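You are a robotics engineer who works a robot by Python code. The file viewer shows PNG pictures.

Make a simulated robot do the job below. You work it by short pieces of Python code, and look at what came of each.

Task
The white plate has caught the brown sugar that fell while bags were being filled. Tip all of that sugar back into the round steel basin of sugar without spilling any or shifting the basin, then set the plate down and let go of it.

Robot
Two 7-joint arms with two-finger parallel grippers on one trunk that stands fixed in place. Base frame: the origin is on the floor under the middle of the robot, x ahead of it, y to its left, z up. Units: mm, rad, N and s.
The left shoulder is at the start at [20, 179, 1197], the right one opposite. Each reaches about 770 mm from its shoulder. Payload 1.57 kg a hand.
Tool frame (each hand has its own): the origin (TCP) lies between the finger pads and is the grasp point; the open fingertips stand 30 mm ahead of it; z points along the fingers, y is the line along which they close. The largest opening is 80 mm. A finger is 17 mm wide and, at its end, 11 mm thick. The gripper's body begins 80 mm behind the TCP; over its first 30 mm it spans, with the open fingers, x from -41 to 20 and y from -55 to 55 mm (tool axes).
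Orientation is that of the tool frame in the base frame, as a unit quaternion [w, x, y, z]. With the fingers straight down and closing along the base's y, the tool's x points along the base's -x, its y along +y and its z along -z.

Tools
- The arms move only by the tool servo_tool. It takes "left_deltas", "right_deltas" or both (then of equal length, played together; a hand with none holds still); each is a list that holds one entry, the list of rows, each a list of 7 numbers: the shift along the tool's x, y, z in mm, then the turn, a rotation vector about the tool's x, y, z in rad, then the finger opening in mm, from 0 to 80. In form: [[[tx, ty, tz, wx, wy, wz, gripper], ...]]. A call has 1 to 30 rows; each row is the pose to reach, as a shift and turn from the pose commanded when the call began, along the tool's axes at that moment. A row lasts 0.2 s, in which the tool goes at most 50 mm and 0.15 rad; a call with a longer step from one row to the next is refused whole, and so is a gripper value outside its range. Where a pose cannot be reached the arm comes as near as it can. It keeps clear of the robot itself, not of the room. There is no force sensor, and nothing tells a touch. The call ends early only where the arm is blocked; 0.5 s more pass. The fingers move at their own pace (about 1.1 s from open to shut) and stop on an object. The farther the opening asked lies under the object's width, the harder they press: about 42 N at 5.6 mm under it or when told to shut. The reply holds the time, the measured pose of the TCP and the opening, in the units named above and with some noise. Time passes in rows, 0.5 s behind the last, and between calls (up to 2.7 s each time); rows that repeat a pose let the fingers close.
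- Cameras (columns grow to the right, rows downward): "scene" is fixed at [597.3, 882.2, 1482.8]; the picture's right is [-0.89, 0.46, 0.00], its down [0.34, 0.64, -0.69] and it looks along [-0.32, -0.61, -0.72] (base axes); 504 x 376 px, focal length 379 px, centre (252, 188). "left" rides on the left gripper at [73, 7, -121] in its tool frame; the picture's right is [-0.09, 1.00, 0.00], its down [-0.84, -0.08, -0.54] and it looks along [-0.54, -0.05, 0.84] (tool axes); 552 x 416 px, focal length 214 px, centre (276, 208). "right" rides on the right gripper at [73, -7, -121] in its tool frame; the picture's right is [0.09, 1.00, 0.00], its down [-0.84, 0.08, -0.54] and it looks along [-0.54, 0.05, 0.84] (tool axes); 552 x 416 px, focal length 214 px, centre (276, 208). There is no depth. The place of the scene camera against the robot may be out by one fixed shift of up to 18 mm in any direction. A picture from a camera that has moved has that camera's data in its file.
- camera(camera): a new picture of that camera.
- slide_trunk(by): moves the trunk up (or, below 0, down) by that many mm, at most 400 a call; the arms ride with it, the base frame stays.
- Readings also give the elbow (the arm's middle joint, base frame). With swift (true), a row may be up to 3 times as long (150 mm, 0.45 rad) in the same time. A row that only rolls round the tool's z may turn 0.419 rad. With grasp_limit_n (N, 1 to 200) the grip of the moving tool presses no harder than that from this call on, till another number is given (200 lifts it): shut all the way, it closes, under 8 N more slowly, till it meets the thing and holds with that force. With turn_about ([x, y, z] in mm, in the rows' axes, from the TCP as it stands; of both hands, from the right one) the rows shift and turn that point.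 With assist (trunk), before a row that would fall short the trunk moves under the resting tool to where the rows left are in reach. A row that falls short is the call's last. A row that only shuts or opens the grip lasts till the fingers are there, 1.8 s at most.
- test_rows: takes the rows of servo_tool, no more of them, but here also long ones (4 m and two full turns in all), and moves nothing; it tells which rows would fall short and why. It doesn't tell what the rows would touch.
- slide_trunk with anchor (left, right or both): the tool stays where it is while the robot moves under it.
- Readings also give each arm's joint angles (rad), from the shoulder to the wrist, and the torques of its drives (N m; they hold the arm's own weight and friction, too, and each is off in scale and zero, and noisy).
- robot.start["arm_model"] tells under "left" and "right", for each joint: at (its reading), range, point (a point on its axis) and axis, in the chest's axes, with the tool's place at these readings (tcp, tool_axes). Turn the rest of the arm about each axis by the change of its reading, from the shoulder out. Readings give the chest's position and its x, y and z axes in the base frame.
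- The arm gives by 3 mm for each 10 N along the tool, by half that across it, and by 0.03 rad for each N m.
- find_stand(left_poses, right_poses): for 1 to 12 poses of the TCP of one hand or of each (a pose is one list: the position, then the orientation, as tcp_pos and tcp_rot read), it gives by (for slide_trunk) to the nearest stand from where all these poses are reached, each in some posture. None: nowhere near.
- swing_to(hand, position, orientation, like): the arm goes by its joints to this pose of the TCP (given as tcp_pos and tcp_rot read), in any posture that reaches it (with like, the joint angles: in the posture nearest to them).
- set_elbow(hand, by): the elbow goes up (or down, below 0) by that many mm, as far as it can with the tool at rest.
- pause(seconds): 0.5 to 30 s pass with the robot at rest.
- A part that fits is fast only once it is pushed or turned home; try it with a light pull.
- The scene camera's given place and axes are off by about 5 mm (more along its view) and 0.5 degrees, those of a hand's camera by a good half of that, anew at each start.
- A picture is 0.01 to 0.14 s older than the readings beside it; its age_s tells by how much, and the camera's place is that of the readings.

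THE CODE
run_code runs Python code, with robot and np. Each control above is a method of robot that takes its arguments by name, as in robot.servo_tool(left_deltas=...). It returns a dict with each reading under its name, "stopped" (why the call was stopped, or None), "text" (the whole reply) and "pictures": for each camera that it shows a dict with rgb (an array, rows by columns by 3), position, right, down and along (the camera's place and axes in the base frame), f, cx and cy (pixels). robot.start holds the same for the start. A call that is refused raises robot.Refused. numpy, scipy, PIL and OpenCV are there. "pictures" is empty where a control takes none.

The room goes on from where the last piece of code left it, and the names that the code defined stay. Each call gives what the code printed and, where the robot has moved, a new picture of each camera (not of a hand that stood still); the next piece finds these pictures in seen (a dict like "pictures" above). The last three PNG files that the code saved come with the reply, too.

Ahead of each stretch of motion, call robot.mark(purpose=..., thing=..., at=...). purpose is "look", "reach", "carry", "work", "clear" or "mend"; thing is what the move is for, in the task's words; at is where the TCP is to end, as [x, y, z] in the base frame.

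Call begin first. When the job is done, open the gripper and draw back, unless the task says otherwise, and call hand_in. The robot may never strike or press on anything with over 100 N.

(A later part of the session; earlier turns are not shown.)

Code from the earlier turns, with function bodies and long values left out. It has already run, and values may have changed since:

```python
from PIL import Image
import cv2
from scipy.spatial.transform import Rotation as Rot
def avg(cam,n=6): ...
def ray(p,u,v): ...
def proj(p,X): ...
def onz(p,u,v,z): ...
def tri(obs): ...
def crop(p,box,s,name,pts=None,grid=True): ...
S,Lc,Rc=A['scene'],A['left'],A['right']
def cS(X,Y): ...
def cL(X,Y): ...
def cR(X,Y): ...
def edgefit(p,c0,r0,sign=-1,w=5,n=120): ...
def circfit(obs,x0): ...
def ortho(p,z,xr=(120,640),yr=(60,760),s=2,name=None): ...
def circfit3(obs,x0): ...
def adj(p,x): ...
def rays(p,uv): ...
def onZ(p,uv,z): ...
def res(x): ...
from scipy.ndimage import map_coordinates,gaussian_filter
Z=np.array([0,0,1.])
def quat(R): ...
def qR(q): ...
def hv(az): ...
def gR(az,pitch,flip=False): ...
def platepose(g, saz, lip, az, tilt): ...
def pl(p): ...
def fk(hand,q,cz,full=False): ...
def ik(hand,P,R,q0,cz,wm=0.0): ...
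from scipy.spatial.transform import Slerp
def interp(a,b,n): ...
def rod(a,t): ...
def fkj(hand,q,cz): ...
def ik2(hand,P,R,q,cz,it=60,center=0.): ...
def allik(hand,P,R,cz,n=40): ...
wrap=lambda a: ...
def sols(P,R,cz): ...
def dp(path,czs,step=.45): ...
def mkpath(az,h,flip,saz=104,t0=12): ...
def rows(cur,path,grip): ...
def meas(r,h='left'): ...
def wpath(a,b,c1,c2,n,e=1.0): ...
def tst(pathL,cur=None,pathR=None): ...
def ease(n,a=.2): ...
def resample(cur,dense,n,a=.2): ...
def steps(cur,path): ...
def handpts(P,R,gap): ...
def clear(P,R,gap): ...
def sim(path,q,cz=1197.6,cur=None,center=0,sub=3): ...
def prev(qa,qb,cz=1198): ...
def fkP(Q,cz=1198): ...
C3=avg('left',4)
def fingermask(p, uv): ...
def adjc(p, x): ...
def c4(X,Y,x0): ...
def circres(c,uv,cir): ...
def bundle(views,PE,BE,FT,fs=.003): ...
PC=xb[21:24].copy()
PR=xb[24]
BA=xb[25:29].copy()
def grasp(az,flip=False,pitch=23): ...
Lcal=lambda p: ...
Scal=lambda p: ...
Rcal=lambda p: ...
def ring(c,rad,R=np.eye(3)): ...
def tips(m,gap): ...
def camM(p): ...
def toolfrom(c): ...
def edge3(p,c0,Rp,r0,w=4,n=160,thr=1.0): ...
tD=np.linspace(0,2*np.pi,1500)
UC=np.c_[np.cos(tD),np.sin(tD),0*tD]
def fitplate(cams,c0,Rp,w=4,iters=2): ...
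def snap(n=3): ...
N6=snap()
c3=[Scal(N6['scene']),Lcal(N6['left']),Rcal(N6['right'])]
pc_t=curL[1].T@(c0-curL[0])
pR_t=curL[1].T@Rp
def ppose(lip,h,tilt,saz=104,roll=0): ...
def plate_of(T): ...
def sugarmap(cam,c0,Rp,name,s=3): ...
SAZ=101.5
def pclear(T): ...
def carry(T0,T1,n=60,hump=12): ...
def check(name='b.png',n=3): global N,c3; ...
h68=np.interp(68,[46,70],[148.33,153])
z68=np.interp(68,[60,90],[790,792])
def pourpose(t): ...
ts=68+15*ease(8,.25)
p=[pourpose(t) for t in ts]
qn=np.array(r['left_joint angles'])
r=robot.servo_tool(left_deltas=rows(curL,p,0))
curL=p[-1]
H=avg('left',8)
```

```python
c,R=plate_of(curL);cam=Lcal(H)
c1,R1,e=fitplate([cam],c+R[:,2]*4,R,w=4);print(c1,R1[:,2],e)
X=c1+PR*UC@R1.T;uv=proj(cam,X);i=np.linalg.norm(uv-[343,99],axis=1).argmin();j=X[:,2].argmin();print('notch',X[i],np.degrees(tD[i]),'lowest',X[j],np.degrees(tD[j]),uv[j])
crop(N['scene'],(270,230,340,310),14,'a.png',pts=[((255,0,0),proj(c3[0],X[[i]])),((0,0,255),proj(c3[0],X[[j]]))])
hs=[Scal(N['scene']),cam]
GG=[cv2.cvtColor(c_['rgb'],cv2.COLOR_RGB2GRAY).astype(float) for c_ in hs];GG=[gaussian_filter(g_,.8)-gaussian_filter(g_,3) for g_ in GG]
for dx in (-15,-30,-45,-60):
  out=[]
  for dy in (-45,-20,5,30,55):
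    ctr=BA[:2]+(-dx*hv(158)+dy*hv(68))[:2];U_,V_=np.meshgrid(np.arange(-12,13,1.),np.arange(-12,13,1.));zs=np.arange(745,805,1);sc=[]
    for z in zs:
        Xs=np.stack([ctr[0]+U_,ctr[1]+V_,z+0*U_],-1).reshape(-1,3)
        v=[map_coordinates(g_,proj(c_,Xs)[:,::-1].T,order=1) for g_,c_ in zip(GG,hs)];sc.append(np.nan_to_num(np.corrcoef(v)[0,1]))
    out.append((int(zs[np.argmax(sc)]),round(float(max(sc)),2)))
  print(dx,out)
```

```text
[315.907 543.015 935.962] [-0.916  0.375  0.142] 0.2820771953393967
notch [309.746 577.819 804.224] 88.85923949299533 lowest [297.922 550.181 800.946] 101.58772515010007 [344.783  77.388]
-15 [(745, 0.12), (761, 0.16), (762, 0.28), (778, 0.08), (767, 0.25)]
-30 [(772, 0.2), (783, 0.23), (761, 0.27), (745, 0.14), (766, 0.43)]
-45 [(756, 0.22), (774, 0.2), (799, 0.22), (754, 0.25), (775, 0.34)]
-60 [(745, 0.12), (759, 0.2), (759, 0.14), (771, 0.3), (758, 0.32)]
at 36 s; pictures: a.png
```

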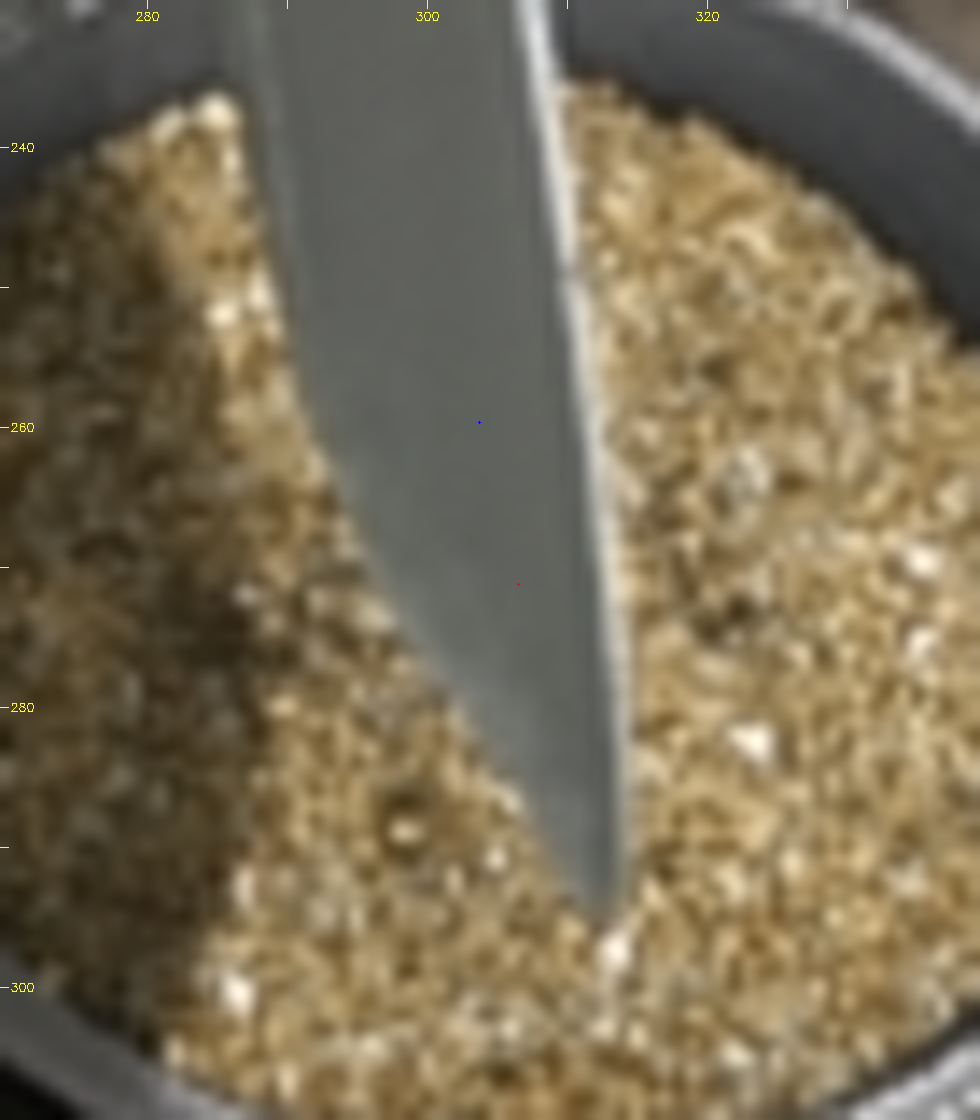

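```python
h83=np.interp(83,[68,90],[h68,160])
def pourpose(t):
    h=np.interp(t,[14,42,46,68,83,105],[134,148,148.33,h68,h83,165]);z=np.interp(t,[14,25,40,46,60,68,83,105],[812,798,789,788.4,790,z68,799,801]);b=np.interp(t,[14,45,70],[6,10,12])
    return ppose(np.r_[BA[:2],z]-hv(h)*b,h,t,SAZ)
ts=83+16*ease(6,.25);p=[pourpose(t) for t in ts];tx=tst(p);print(steps(curL,p),tx,np.min([pclear(T_) for T_ in p],0))
qn=np.array(r['left_joint angles']);print([o[0].round(2) for o in sim(p,qn,cur=curL,cz=1190.5)][-1])
assert tx.startswith('every')
robot.mark(purpose='work',thing='brown sugar on the white plate',at=[float(v) for v in p[-1][0]])
r=robot.servo_tool(left_deltas=rows(curL,p,0));print(r['text']);curL=p[-1]
H=avg('left',6);crop(H,(260,0,370,130),8,'a.png')
```

```text
(np.float64(13.3), 0.062) every row is in reach [ 53  31 799]
[ 1.91  2.26 -1.67  2.27  1.21 -1.18  1.29]
time_s: 37.9
left_tcp_pos: [253.3, 503.4, 1042.2]
left_tcp_rot: [0.34, -0.551, 0.758, -0.072]
left_finger_gap: 5.1
left_joint angles: [1.948, 2.26, -1.696, 2.267, 1.197, -1.203, 1.281]
left_joint torques: [-0.27, -6.49, 6.95, 0.89, -0.83, 1.58, -0.33]
left_elbow: [-133.9, 421.9, 1126.6]
right_tcp_pos: [368.1, -178.3, 1130.0]
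right_tcp_rot: [0.0, 0.0, 1.0, 0.0]
right_finger_gap: 80.1
right_joint angles: [1.92, 0.887, -1.501, 1.869, -1.251, 1.826, -2.11]
right_joint torques: [10.39, -1.71, 5.44, -1.28, 0.02, 0.05, 0.02]
right_elbow: [215.0, -388.6, 1264.0]
left joints allow a turn about the tool's z of: [6.283, -2.094]
trunk travel left (down, up): [-244.0, 326.0]
chest position: [0.3, 0.9, 1191.8]
chest axes: [[1.0, 0.0, -0.0003], [0.0, 1.0, -0.0004], [0.0003, 0.0004, 1.0]]
at 38 s; pictures: scene, left, a.png
```

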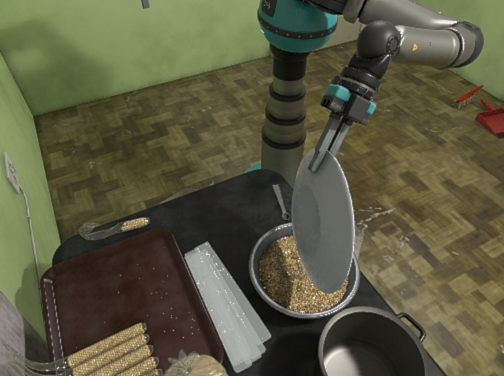

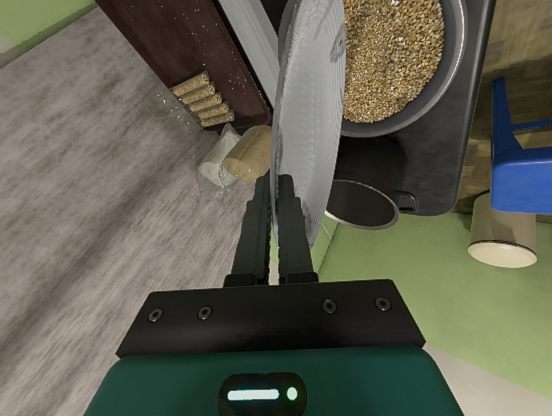

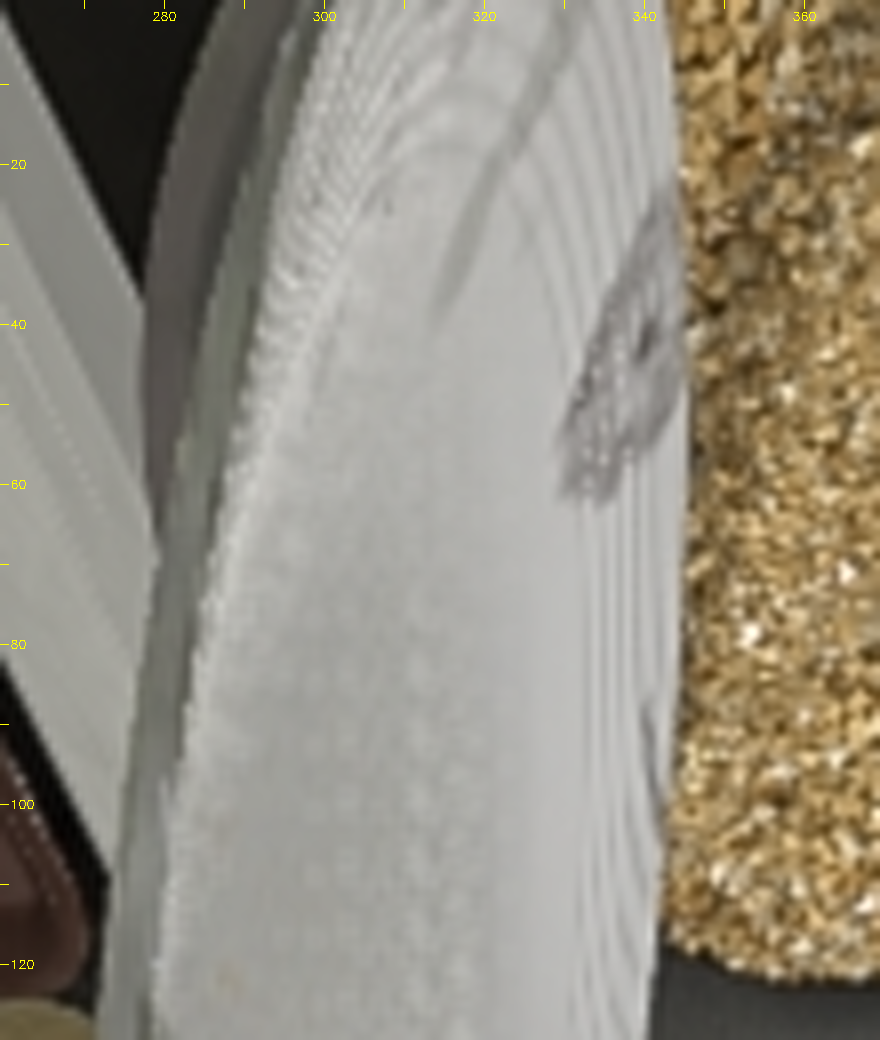

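```python
# plate in hand as it hangs (earlier fit, nudged by the later views)
def backpose(t):
    h=np.interp(t,[14,42,68,83,105],[134,147,h68,h83,165]);z=np.interp(t,[14,40,80,99],[828,822,816,np.interp(99,[83,105],[799,801])]);b=np.interp(t,[14,45,70,99],[25,18,14,12])
    return ppose(np.r_[BA[:2],z]-hv(h)*b,h,t,SAZ)
PLACE=np.array([399,249,PC[2]])
def level(c,yaw=0):
    R=Rot.from_rotvec(Z*yaw).as_matrix()@pR_t.T;return c-R@pc_t,R
hov=level(PLACE+[0,0,24])
d1=[backpose(t) for t in np.linspace(98,14,60)]
ca,Ra=plate_of(d1[-1]);cb=plate_of(hov)[0];d2=[]
for s in np.linspace(0,1,61)[1:]:
    tl=14*(1-s)**2;yaw=np.radians(134-SAZ)*(1-min(1,s/.9));hh=SAZ+np.degrees(yaw)
    R=Rot.from_rotvec(np.cross(Z,hv(hh))*np.radians(tl)).as_matrix()@Rot.from_rotvec(Z*yaw).as_matrix()
    k1=ca+[0,-70,-30];k2=cb+[0,0,65]
    c=(1-s)**3*ca+3*s*(1-s)**2*k1+3*s*s*(1-s)*k2+s**3*cb;RT=R@pR_t.T;d2.append((c-RT@pc_t,RT))
p=resample(curL,d1+d2,30,.15);tx=tst(p);print(tx,steps(curL,p))
qn=np.array(r['left_joint angles'])
for T_,(q,e,m,ps) in zip(p,sim(p,qn,cur=curL,cz=1192)):
    c,R=plate_of(T_);print(T_[0].round(),c.round(),round(np.degrees(np.arccos(min(1,R[2,2])))),pclear(T_),q.round(2),round(e))
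```

```text
every row is in reach (np.float64(28.3), 0.093)
[ 257.  501. 1043.] [287. 552. 936.] 98 (56, 33, 801) [ 1.94  2.24 -1.69  2.26  1.2  -1.22  1.29] 0
[ 264.  499. 1046.] [291. 550. 938.] 96 (57, 35, 803) [ 1.94  2.19 -1.68  2.25  1.2  -1.25  1.3 ] 0
[ 277.  495. 1049.] [299. 548. 942.] 93 (59, 37, 805) [ 1.92  2.1  -1.67  2.23  1.2  -1.31  1.33] 0
[ 293.  489. 1053.] [309. 544. 945.] 89 (62, 41, 809) [ 1.9   1.99 -1.66  2.19  1.2  -1.39  1.35] 0
[ 312.  481. 1056.] [320. 539. 949.] 84 (65, 45, 813) [ 1.88  1.87 -1.65  2.14  1.21 -1.46  1.36] 0
[ 329.  471. 1055.] [331. 533. 950.] 79 (67, 48, 816) [ 1.87  1.75 -1.65  2.09  1.21 -1.53  1.37] 0
[ 346.  461. 1051.] [341. 527. 948.] 74 (67, 49, 817) [ 1.85  1.63 -1.67  2.04  1.2  -1.59  1.38] 0
[ 362.  450. 1044.] [351. 520. 945.] 69 (66, 49, 817) [ 1.83  1.52 -1.69  1.98  1.2  -1.63  1.38] 0
[ 377.  439. 1036.] [361. 513. 940.] 63 (66, 50, 818) [ 1.8   1.41 -1.71  1.91  1.19 -1.68  1.38] 0
[ 392.  428. 1026.] [370. 507. 935.] 58 (65, 50, 818) [ 1.78  1.3  -1.74  1.84  1.19 -1.71  1.38] 0
[ 406.  417. 1015.] [378. 500. 929.] 53 (64, 51, 819) [ 1.75  1.19 -1.77  1.76  1.19 -1.74  1.37] 0
[ 418.  406. 1002.] [386. 493. 923.] 48 (64, 52, 820) [ 1.71  1.08 -1.79  1.67  1.19 -1.77  1.36] 0
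[429. 395. 987.] [393. 486. 915.] 43 (62, 52, 820) [ 1.68  0.97 -1.82  1.58  1.19 -1.79  1.34] 0
[436. 382. 972.] [398. 478. 907.] 38 (61, 53, 821) [ 1.64  0.88 -1.85  1.51  1.18 -1.81  1.32] 0
[439. 369. 957.] [401. 469. 899.] 34 (60, 54, 822) [ 1.6   0.8  -1.88  1.45  1.17 -1.82  1.3 ] 0
[441. 356. 941.] [403. 461. 890.] 29 (55, 55, 823) [ 1.56  0.72 -1.91  1.4   1.16 -1.84  1.28] 0
[441. 344. 924.] [404. 453. 882.] 24 (51, 56, 824) [ 1.52  0.64 -1.94  1.34  1.15 -1.86  1.26] 0
[439. 333. 906.] [404. 445. 872.] 19 (46, 57, 821) [ 1.47  0.56 -1.98  1.28  1.14 -1.87  1.24] 0
[436. 323. 888.] [403. 438. 863.] 15 (41, 58, 818) [ 1.42  0.49 -2.01  1.22  1.12 -1.88  1.22] 0
[430. 302. 875.] [403. 419. 854.] 12 (34, 53, 813) [ 1.39  0.42 -2.04  1.22  1.11 -1.9   1.23] 0
[423. 277. 863.] [403. 396. 848.] 10 (29, 51, 809) [ 1.36  0.36 -2.05  1.23  1.09 -1.93  1.26] 0
[415. 252. 854.] [402. 373. 842.] 7 (29, 53, 806) [ 1.32  0.29 -2.07  1.24  1.08 -1.95  1.28] 0
[407. 226. 844.] [402. 348. 836.] 6 (32, 58, 803) [ 1.29  0.22 -2.09  1.23  1.07 -1.98  1.29] 0
[399. 201. 834.] [401. 323. 829.] 4 (36, 99, 798) [ 1.26  0.15 -2.11  1.23  1.05 -2.    1.31] 0
[390. 177. 824.] [401. 299. 821.] 2 (40, 99, 793) [ 1.22  0.08 -2.14  1.21  1.04 -2.01  1.32] 0
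[381. 156. 811.] [400. 277. 811.] 1 (48, 99, 784) [ 1.19  0.01 -2.18  1.2   1.02 -2.01  1.32] 0
[372. 142. 797.] [399. 261. 798.] 1 (56, 99, 772) [ 1.15 -0.03 -2.22  1.18  0.98 -2.    1.33] 0
[365. 136. 784.] [399. 253. 786.] 0 (60, 99, 760) [ 1.11 -0.06 -2.25  1.17  0.95 -1.98  1.33] 0
[365. 132. 772.] [399. 249. 774.] 0 (63, 99, 749) [ 1.08 -0.09 -2.26  1.1   0.94 -1.96  1.32] 0
[365. 132. 765.] [399. 249. 767.] 0 (64, 99, 742) [ 1.06 -0.1  -2.27  1.06  0.93 -1.94  1.31] 0
at 38 s; pictures: scene
```

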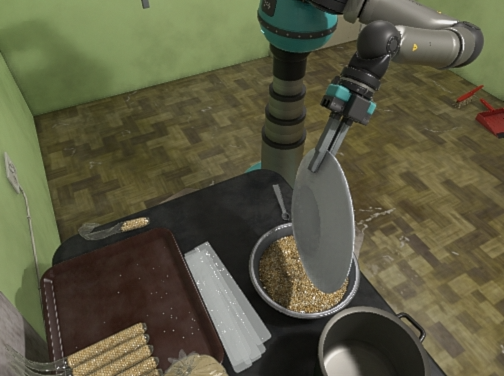

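```python
robot.mark(purpose='carry',thing='white plate',at=[float(v) for v in p[-1][0]])
r=robot.servo_tool(left_deltas=rows(curL,p,0));print(r['text']);curL=p[-1]
N=snap(4);c3=[Scal(N['scene']),Lcal(N['left']),Rcal(N['right'])]
tl=toolfrom(N['left']);print('tool err',tl[0]-curL[0],Rot.from_matrix(curL[1].T@tl[1]).as_rotvec())
c,R=plate_of(curL)
for sel in [(0,2),(0,1,2),(0,)]:
    c1,R1,e=fitplate([c3[i] for i in sel],c+[0,0,3],R,w=4,iters=3);print(sel,c1,R1[:,2],e)
crop(N['scene'],(130,130,380,330),5,'b.png',pts=[((255,0,0),proj(c3[0],ring(c,PR,R))),((0,255,255),proj(c3[0],ring(BA[:3],BA[3])))])
```

```text
time_s: 45.0
left_tcp_pos: [363.1, 131.3, 763.9]
left_tcp_rot: [0.089, 0.101, 0.824, 0.55]
left_finger_gap: 5.1
left_joint angles: [1.082, -0.103, -2.297, 1.093, 0.97, -1.927, 1.326]
left_joint torques: [11.14, -2.86, 1.49, -0.16, -0.85, -2.17, -0.23]
left_elbow: [264.2, 128.7, 1036.3]
right_tcp_pos: [368.1, -178.7, 1129.9]
right_tcp_rot: [0.0, 0.0, 1.0, 0.0]
right_finger_gap: 80.1
right_joint angles: [1.925, 0.885, -1.497, 1.864, -1.246, 1.833, -2.11]
right_joint torques: [9.9, -1.57, 5.42, -1.14, 0.04, 0.0, 0.01]
right_elbow: [213.7, -386.3, 1262.2]
left joints allow a turn about the tool's z of: [4.363, -1.745]
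trunk travel left (down, up): [-244.0, 326.0]
chest position: [0.7, -0.7, 1189.3]
chest axes: [[1.0, 0.0, -0.0003], [0.0, 1.0, -0.0001], [0.0003, 0.0001, 1.0]]
tool err [-1.24   0.749 -1.553] [ 0.001 -0.005 -0.001]
(0, 2) [397.924 249.238 768.173] [ 0.004 -0.004  1.   ] 0.09799339632361467
(0, 1, 2) [398.202 250.429 769.942] [-0.    -0.003  1.   ] 0.20991997023261888
(0,) [397.638 248.775 767.498] [ 0.005 -0.     1.   ] 0.09872389995230138
at 46 s; pictures: scene, left, b.png
```

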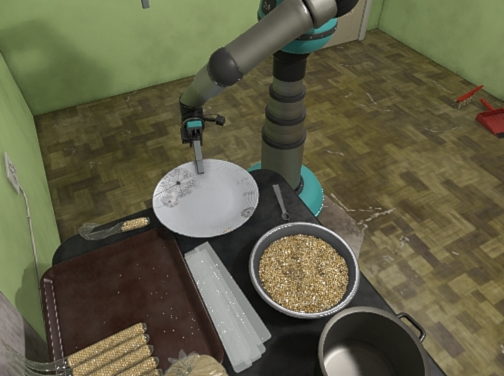

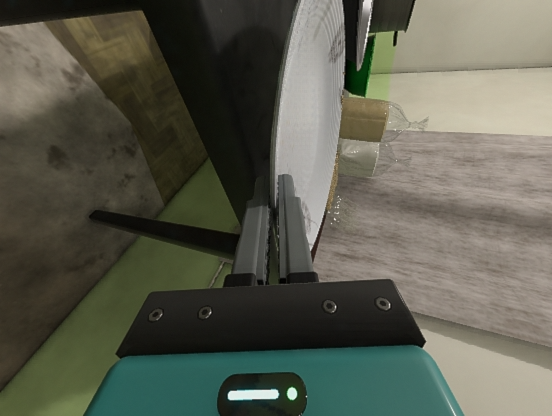

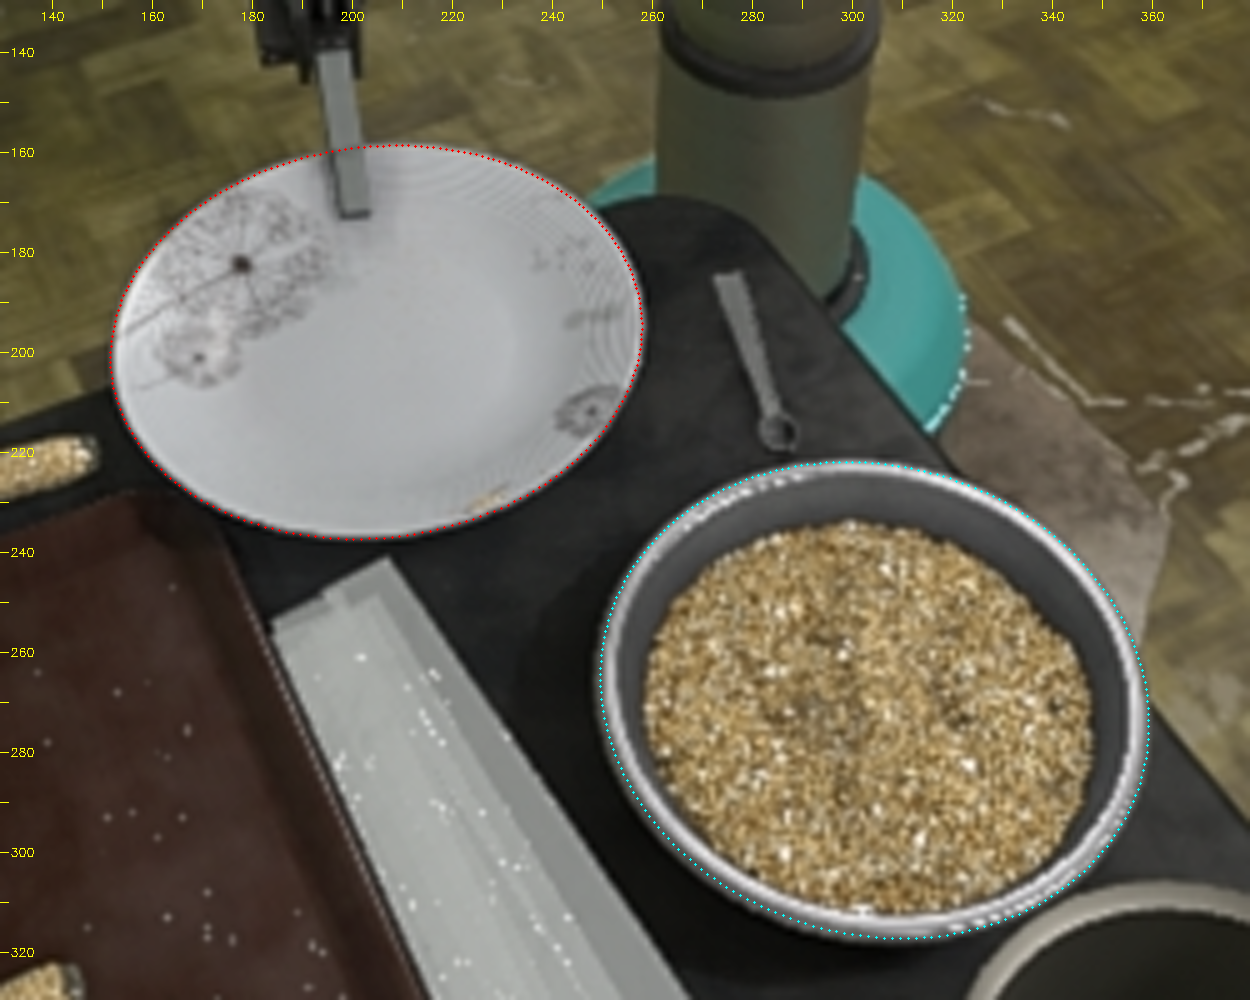

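```python
N=snap(8);c3=[Scal(N['scene']),Lcal(N['left']),Rcal(N['right'])]
def zz(p,box,s): 
    x0,y0,x1,y1=box;return cv2.resize(p['rgb'][y0:y1,x0:x1],None,fx=s,fy=s,interpolation=cv2.INTER_CUBIC)
Image.fromarray(np.hstack([zz(N['scene'],(205,205,255,245),14),zz(S,(204,211,254,251),14)])).save('a.png')
Image.fromarray(np.hstack([zz(N['left'],(315,50,365,135),10),zz(H,(315,50,365,135),10),zz(N6['left'],(315,50,365,135),10)])).save('b.png')
c1,R1,e=fitplate([c3[0],c3[2]],c+[0,0,1],R)
u,v=proj(c3[2],c1+hv(90)*PR).astype(int);print(u,v)
Image.fromarray(zz(N['right'],(u-40,v-30,min(552,u+20),v+30),14)).save('c.png')
```

```text
521 149
at 46 s; pictures: a.png, b.png, c.png
```

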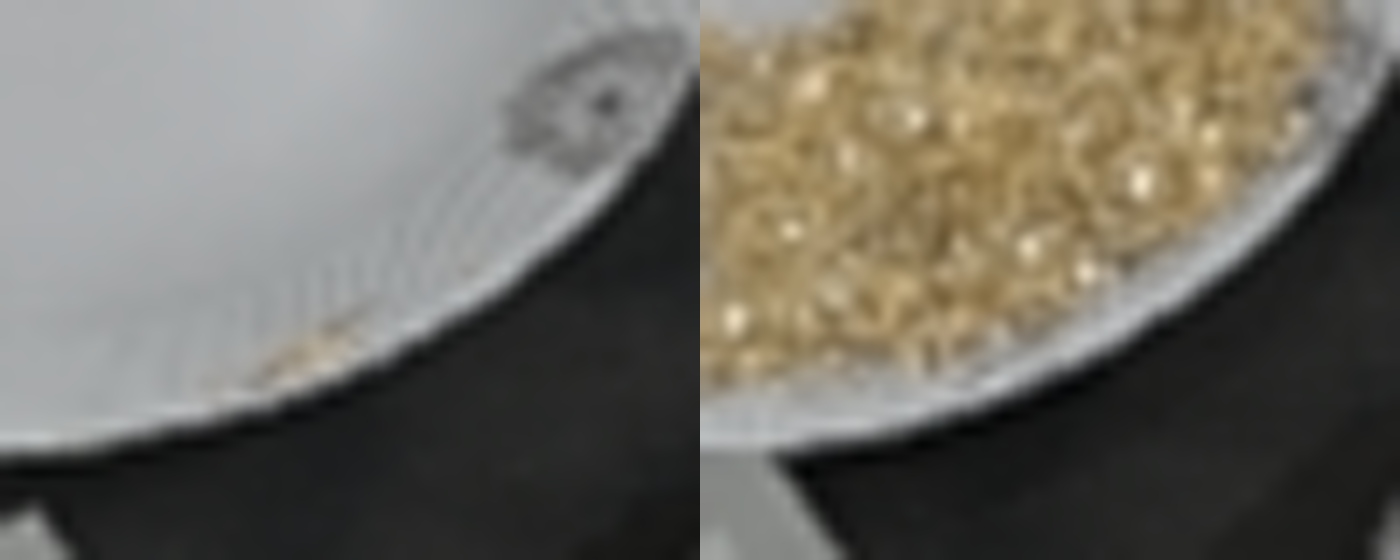

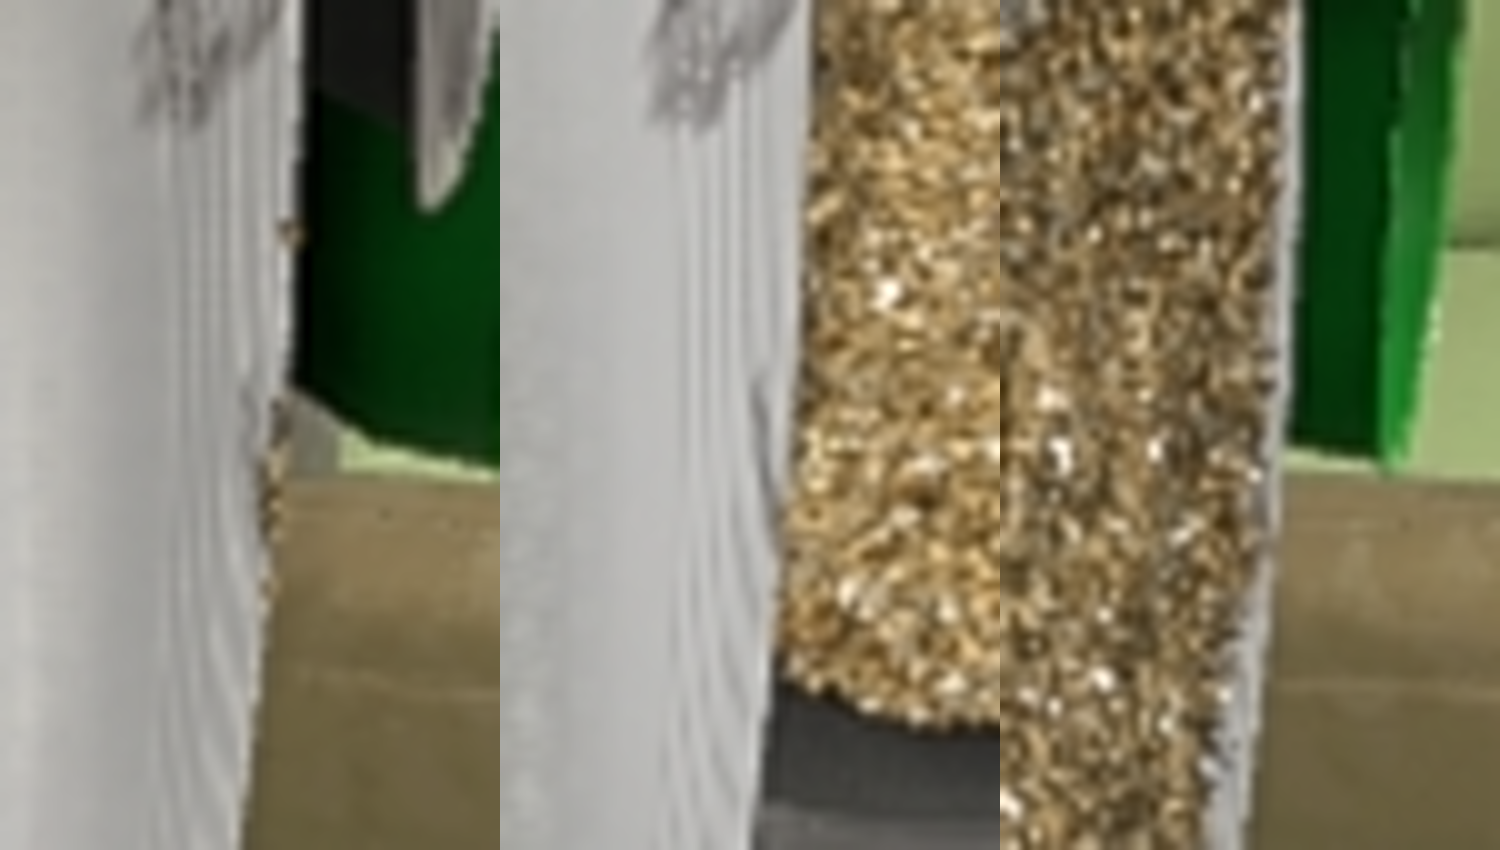

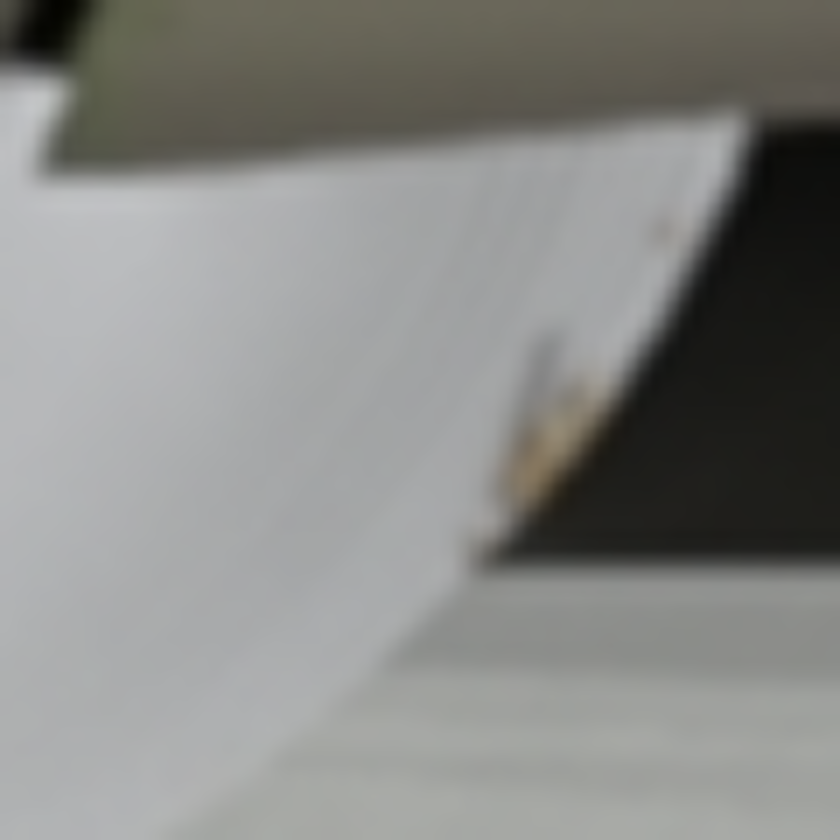

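```python
qn=np.array(r['left_joint angles'])
def cpose(c,yawd,tilt,saz=89):
    hh=saz+yawd;R=Rot.from_rotvec(np.cross(Z,hv(hh))*np.radians(tilt)).as_matrix()@Rot.from_rotvec(Z*np.radians(yawd)).as_matrix()
    RT=R@pR_t.T;return np.asarray(c,float)-RT@pc_t,RT
out=[]
for x in (340,370,400,430):
  for y in (300,360,420,460):
    for z in (830,870,910):
      for yw in (0,15,30,45):
        T_=cpose((x,y,z),yw,-20);s=sols(*T_,1190)
        if s is None: continue
        Q,m,el=s;k=(Q[:,5]<0)&(Q[:,0]>.5)&(Q[:,2]<-1.2)
        if k.any():
            i=np.where(k,m,-9).argmax();out.append((m[i],x,y,z,yw,pclear(T_),clear(*T_,5),Q[i].round(2)))
out.sort(key=lambda o:-o[0])
for o in out[:14]: print(round(o[0],2),*o[1:])
```

```text
0.15 400 460 830 15 (21, 47, 779) (0, 78, 4) [ 1.    0.14 -2.4   0.69  0.9  -1.86  1.04]
0.15 340 460 830 30 (17, 42, 779) (0, 64, 4) [ 0.9   0.03 -2.42  0.29  1.1  -1.86  0.9 ]
0.13 430 460 870 15 (62, 91, 819) (24, 99, 44) [ 1.13  0.16 -2.44  0.77  0.95 -1.87  0.99]
0.12 430 460 830 0 (18, 44, 779) (0, 77, 4) [ 1.07  0.29 -2.43  1.08  0.67 -1.89  1.18]
0.12 400 420 830 15 (34, 60, 779) (0, 114, 4) [ 0.99  0.03 -2.45  0.61  0.98 -1.88  1.03]
0.09 370 460 870 30 (59, 87, 819) (24, 81, 44) [ 1.06  0.08 -2.46  0.47  1.16 -1.91  0.9 ]
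0.09 370 460 830 15 (18, 43, 779) (0, 66, 4) [ 1.07  0.2  -2.47  0.93  0.99 -1.91  1.2 ]
0.09 430 420 870 15 (75, 107, 819) (24, 131, 44) [ 1.12  0.05 -2.48  0.71  1.03 -1.91  0.99]
0.09 430 420 830 0 (31, 61, 779) (0, 112, 4) [ 1.08  0.17 -2.48  1.04  0.79 -1.91  1.2 ]
0.07 400 460 910 30 (102, 132, 859) (64, 114, 84) [ 1.15  0.08 -2.45  0.47  1.14 -1.94  0.81]
0.07 430 360 870 15 (96, 151, 819) (24, 184, 46) [ 1.04 -0.13 -2.49  0.48  1.06 -1.94  0.9 ]
0.06 400 460 870 15 (59, 87, 819) (24, 84, 44) [ 1.19  0.22 -2.46  1.01  0.99 -1.94  1.14]
0.06 400 460 830 0 (14, 38, 779) (0, 63, 4) [ 1.1   0.3  -2.5   1.22  0.75 -1.94  1.3 ]
0.06 430 460 910 15 (100, 131, 859) (64, 117, 84) [ 1.31  0.22 -2.5   1.03  1.04 -1.94  1.07]
at 46 s; pictures: none, as the robot has not moved
```

```python
HOV=curL;ca=plate_of(curL)[0];cb=np.array([425,462,862.]);d=[]
for s in np.linspace(0,1,61)[1:]:
    c=(1-s)**2*ca+2*s*(1-s)*(ca+[5,70,60])+s*s*cb
    d.append(cpose(c,16*s,-21*s**2.5))
p=resample(curL,d,13,.25);tx=tst(p);print(tx,steps(curL,p))
def hclear(T_):
    X=handpts(*T_,5);k=(X[:,0]>150)&(X[:,1]>165)
    return round(X[k,2].min()-719) if k.any() else 999
for T_,(q,e,m,ps) in zip(p,sim(p,qn,cur=curL,cz=1190)): print(T_[0].round(),pclear(T_),hclear(T_),q.round(2),round(e),sols(*T_,1190)[1].max().round(2))
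assert tx.startswith('every') and min(hclear(T_) for T_ in p)>25
robot.mark(purpose='mend',thing='brown sugar on the white plate',at=[float(v) for v in p[-1][0]])
r=robot.servo_tool(left_deltas=rows(curL,p,0));print(r['text']);curL=p[-1]
N7=snap(6);crop(N7['left'],(270,20,370,170),7,'a.png');crop(N7['scene'],(150,150,330,330),6,'b.png')
```

```text
every row is in reach (np.float64(25.2), 0.056)
[366. 136. 769.] (59, 99, 745) 41 [ 1.09 -0.09 -2.29  1.09  0.98 -1.93  1.33] 0 0.17
[369. 146. 777.] (50, 99, 754) 33 [ 1.12 -0.06 -2.28  1.14  0.99 -1.94  1.33] 0 0.18
[375. 164. 789.] (36, 99, 766) 46 [ 1.16 -0.01 -2.27  1.19  1.   -1.95  1.34] 0 0.19
[381. 186. 800.] (32, 99, 778) 57 [ 1.19  0.05 -2.27  1.22  1.02 -1.96  1.33] 0 0.2
[388. 208. 809.] (36, 99, 787) 66 [ 1.22  0.09 -2.28  1.22  1.02 -1.96  1.31] 0 0.21
[394. 230. 815.] (39, 71, 794) 73 [ 1.23  0.12 -2.3   1.2   1.02 -1.96  1.28] 0 0.23
[400. 252. 818.] (42, 73, 800) 77 [ 1.23  0.14 -2.32  1.16  1.02 -1.95  1.24] 0 0.24
[405. 274. 820.] (48, 75, 804) 64 [ 1.22  0.16 -2.35  1.09  1.01 -1.94  1.19] 0 0.26
[410. 295. 821.] (52, 77, 806) 59 [ 1.2   0.16 -2.38  1.01  1.   -1.93  1.14] 0 0.29
[415. 316. 820.] (54, 81, 808) 54 [ 1.17  0.15 -2.41  0.9   0.99 -1.9   1.08] 0 0.3
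[419. 333. 819.] (54, 82, 809) 49 [ 1.12  0.14 -2.43  0.78  0.97 -1.88  1.02] 0 0.32
[421. 344. 818.] (54, 82, 809) 45 [ 1.09  0.13 -2.45  0.69  0.96 -1.86  0.98] 0 0.33
[422. 348. 818.] (54, 82, 809) 44 [ 1.07  0.12 -2.46  0.64  0.96 -1.84  0.96] 0 0.33
time_s: 49.0
left_tcp_pos: [422.4, 349.6, 815.8]
left_tcp_rot: [-0.023, 0.012, 0.718, 0.696]
left_finger_gap: 5.1
left_joint angles: [1.056, 0.173, -2.307, 0.684, 0.808, -1.89, 0.942]
left_joint torques: [13.76, 0.12, 0.12, -2.59, -1.45, -2.05, -0.3]
left_elbow: [263.6, 208.3, 1029.5]
right_tcp_pos: [368.1, -178.4, 1129.9]
right_tcp_rot: [0.0, 0.0, 1.0, 0.0]
right_finger_gap: 80.1
right_joint angles: [1.925, 0.883, -1.497, 1.864, -1.246, 1.833, -2.112]
right_joint torques: [9.96, -1.07, 5.24, -1.34, 0.03, 0.03, 0.0]
right_elbow: [213.9, -386.9, 1263.1]
left joints allow a turn about the tool's z of: [4.014, -2.269]
trunk travel left (down, up): [-244.0, 326.0]
chest position: [0.7, -0.5, 1189.1]
chest axes: [[1.0, 0.0, -0.0003], [0.0, 1.0, -0.0003], [0.0003, 0.0003, 1.0]]
at 49 s; pictures: scene, left, a.png, b.png
```

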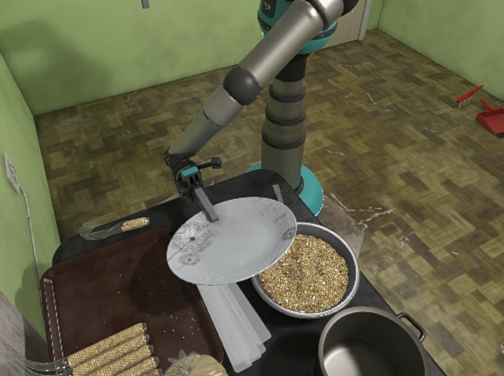

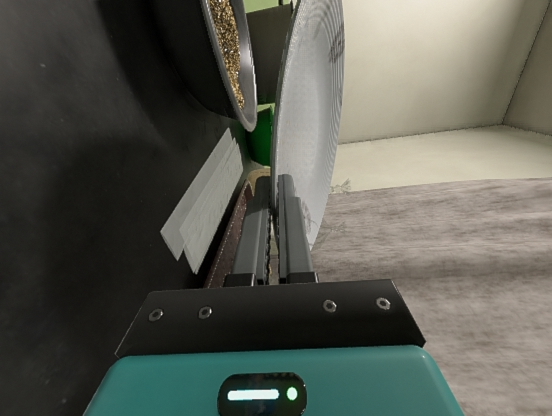

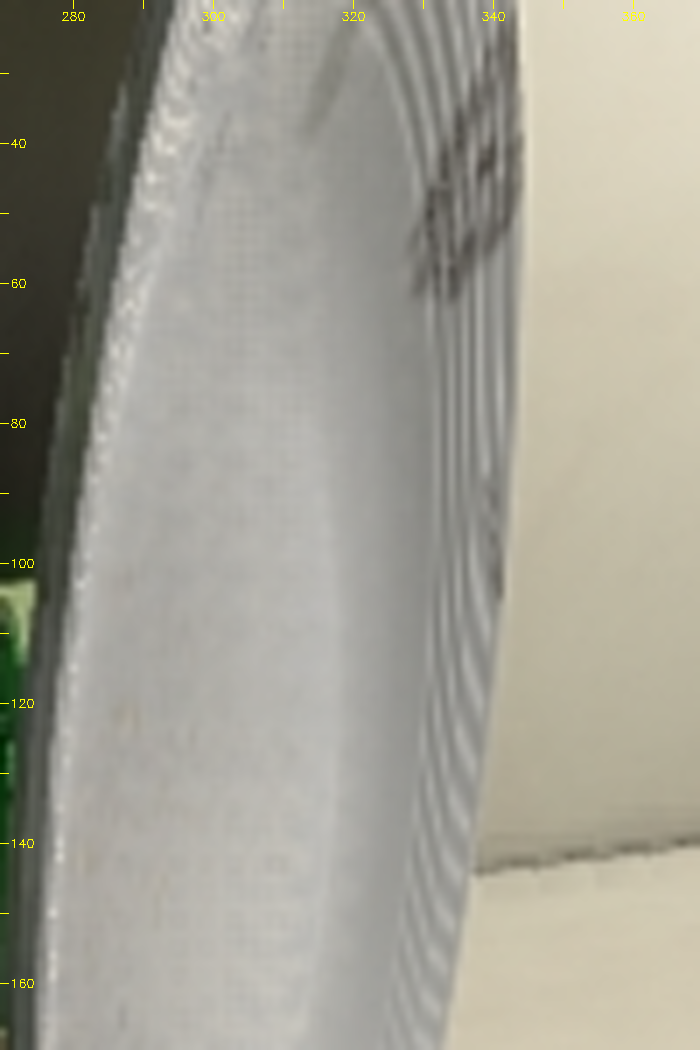

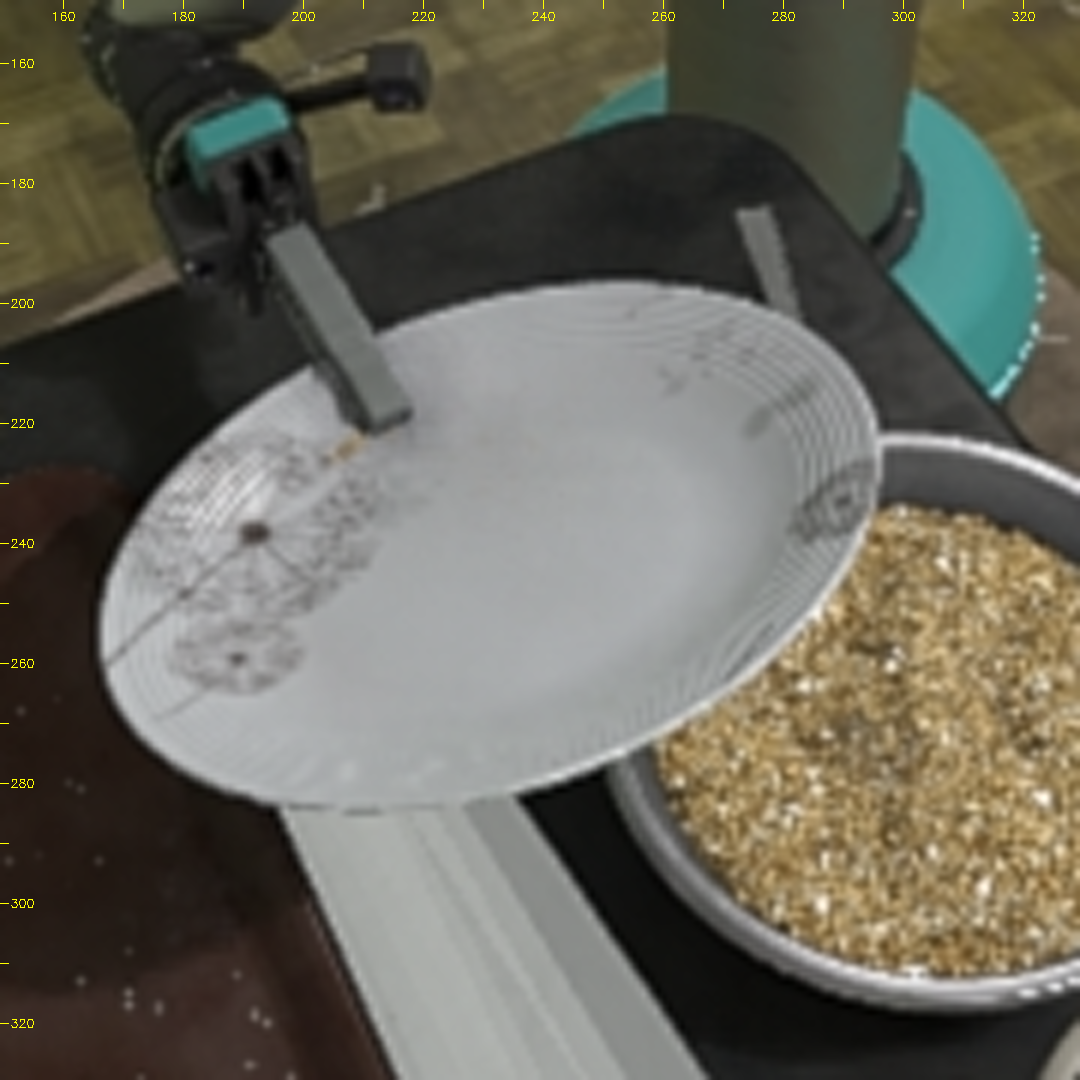

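```python
c,R=plate_of(curL);cam=Scal(N7['scene']);dd=ray(cam,207,224);n_=R[:,2];X=cam['position']+dd*((c-n_*15-cam['position'])@n_)/(dd@n_);print('pinch in plate frame',R.T@(X-c))
SAZ2=108
def pour2(t):
    h=np.interp(t,[14,42,70,90],[136,148,154,158]);z=np.interp(t,[14,25,40,70],[819,807,800,800]);b=np.interp(t,[14,45,70],[16,16,14])
    return ppose(np.r_[BA[:2],z]-hv(h)*b,h,t,SAZ2)
pa=resample(curL,interp(curL,pour2(14),30),8,.3)
# plate-centred blend so that the plate does not dip
ca,Ra=plate_of(curL);cb,Rb=plate_of(pour2(14));sl=Slerp([0,1],Rot.from_matrix([Ra,Rb]));pa=[]
for s in [.04,.14,.29,.46,.63,.79,.91,1.]:
    RT=sl(s).as_matrix()@pR_t.T;pa.append((ca+(cb-ca)*s+Z*6*np.sin(np.pi*s)-RT@pc_t,RT))
ts=np.r_[np.linspace(14,66,21)[1:],68.5,70]
p=pa+[pour2(t) for t in ts];tx=tst(p);print(tx,steps(curL,p));qn=np.array(r['left_joint angles'])
for T_,(q,e,m,ps) in list(zip(p,sim(p,qn,cur=curL,cz=1190)))[1::2]: print(T_[0].round(),pclear(T_),hclear(T_),q.round(2),round(e))
assert tx.startswith('every') and min(pclear(T_)[0] for T_ in p)>18
robot.mark(purpose='work',thing='brown sugar on the white plate',at=[float(v) for v in p[-1][0]])
r=robot.servo_tool(left_deltas=rows(curL,p,0));print(r['text']);curL=p[-1]
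N8=snap(6);crop(N8['left'],(265,0,365,140),9,'a.png');crop(N8['scene'],(220,140,370,330),6,'b.png')
```

```text
pinch in plate frame [  -6.256 -103.003  -15.   ]
every row is in reach (np.float64(11.6), 0.107)
[423. 343. 828.] (56, 81, 816) 61 [ 1.12  0.22 -2.26  0.8   0.84 -1.92  0.99] 0
[425. 334. 848.] (55, 77, 829) 97 [ 1.25  0.34 -2.15  1.06  0.91 -1.94  1.11] 0
[424. 329. 866.] (44, 62, 822) 119 [ 1.34  0.47 -2.05  1.25  0.97 -1.93  1.2 ] 0
[423. 329. 874.] (33, 47, 808) 126 [ 1.38  0.55 -1.99  1.35  1.   -1.9   1.25] 0
[427. 338. 889.] (34, 43, 808) 139 [ 1.42  0.62 -1.95  1.41  1.02 -1.88  1.28] 0
[429. 348. 904.] (35, 38, 806) 152 [ 1.46  0.7  -1.91  1.47  1.03 -1.85  1.31] 0
[429. 359. 920.] (39, 36, 804) 168 [ 1.5   0.78 -1.88  1.53  1.04 -1.83  1.33] 0
[427. 371. 936.] (42, 33, 801) 183 [ 1.53  0.86 -1.85  1.6   1.04 -1.81  1.36] 0
[423. 384. 951.] (42, 31, 799) 198 [ 1.56  0.95 -1.82  1.66  1.05 -1.79  1.39] 0
[415. 395. 967.] (44, 31, 799) 214 [ 1.6   1.05 -1.79  1.75  1.05 -1.77  1.42] 0
[404. 405. 981.] (46, 31, 799) 229 [ 1.63  1.16 -1.76  1.84  1.05 -1.74  1.44] 0
[392. 416. 994.] (48, 31, 799) 242 [ 1.65  1.27 -1.73  1.93  1.05 -1.7   1.46] 0
[ 378.  427. 1006.] (49, 31, 799) 255 [ 1.68  1.38 -1.7   2.01  1.04 -1.66  1.47] 0
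[ 363.  437. 1016.] (51, 31, 799) 266 [ 1.69  1.5  -1.68  2.08  1.04 -1.61  1.48] 0
[ 351.  445. 1022.] (52, 31, 799) 273 [ 1.71  1.59 -1.67  2.14  1.04 -1.57  1.48] 0
time_s: 55.8
left_tcp_pos: [349.6, 446.3, 1022.7]
left_tcp_rot: [0.242, -0.435, 0.858, 0.127]
left_finger_gap: 5.1
left_joint angles: [1.691, 1.593, -1.642, 2.14, 1.042, -1.573, 1.475]
left_joint torques: [5.91, -3.39, 6.62, -0.18, -1.47, 0.11, -0.32]
left_elbow: [40.3, 471.2, 1189.0]
right_tcp_pos: [368.0, -178.4, 1130.0]
right_tcp_rot: [0.0, 0.0, 1.0, 0.0]
right_finger_gap: 80.1
right_joint angles: [1.927, 0.883, -1.496, 1.862, -1.244, 1.834, -2.112]
right_joint torques: [10.07, -1.64, 5.45, -1.09, 0.01, 0.04, -0.01]
right_elbow: [213.9, -386.9, 1263.1]
left joints allow a turn about the tool's z of: [4.363, -1.396]
trunk travel left (down, up): [-244.0, 326.0]
chest position: [-0.2, 0.3, 1188.5]
chest axes: [[1.0, 0.0, -0.0002], [0.0, 1.0, -0.0003], [0.0002, 0.0003, 1.0]]
at 56 s; pictures: scene, left, a.png, b.png
```

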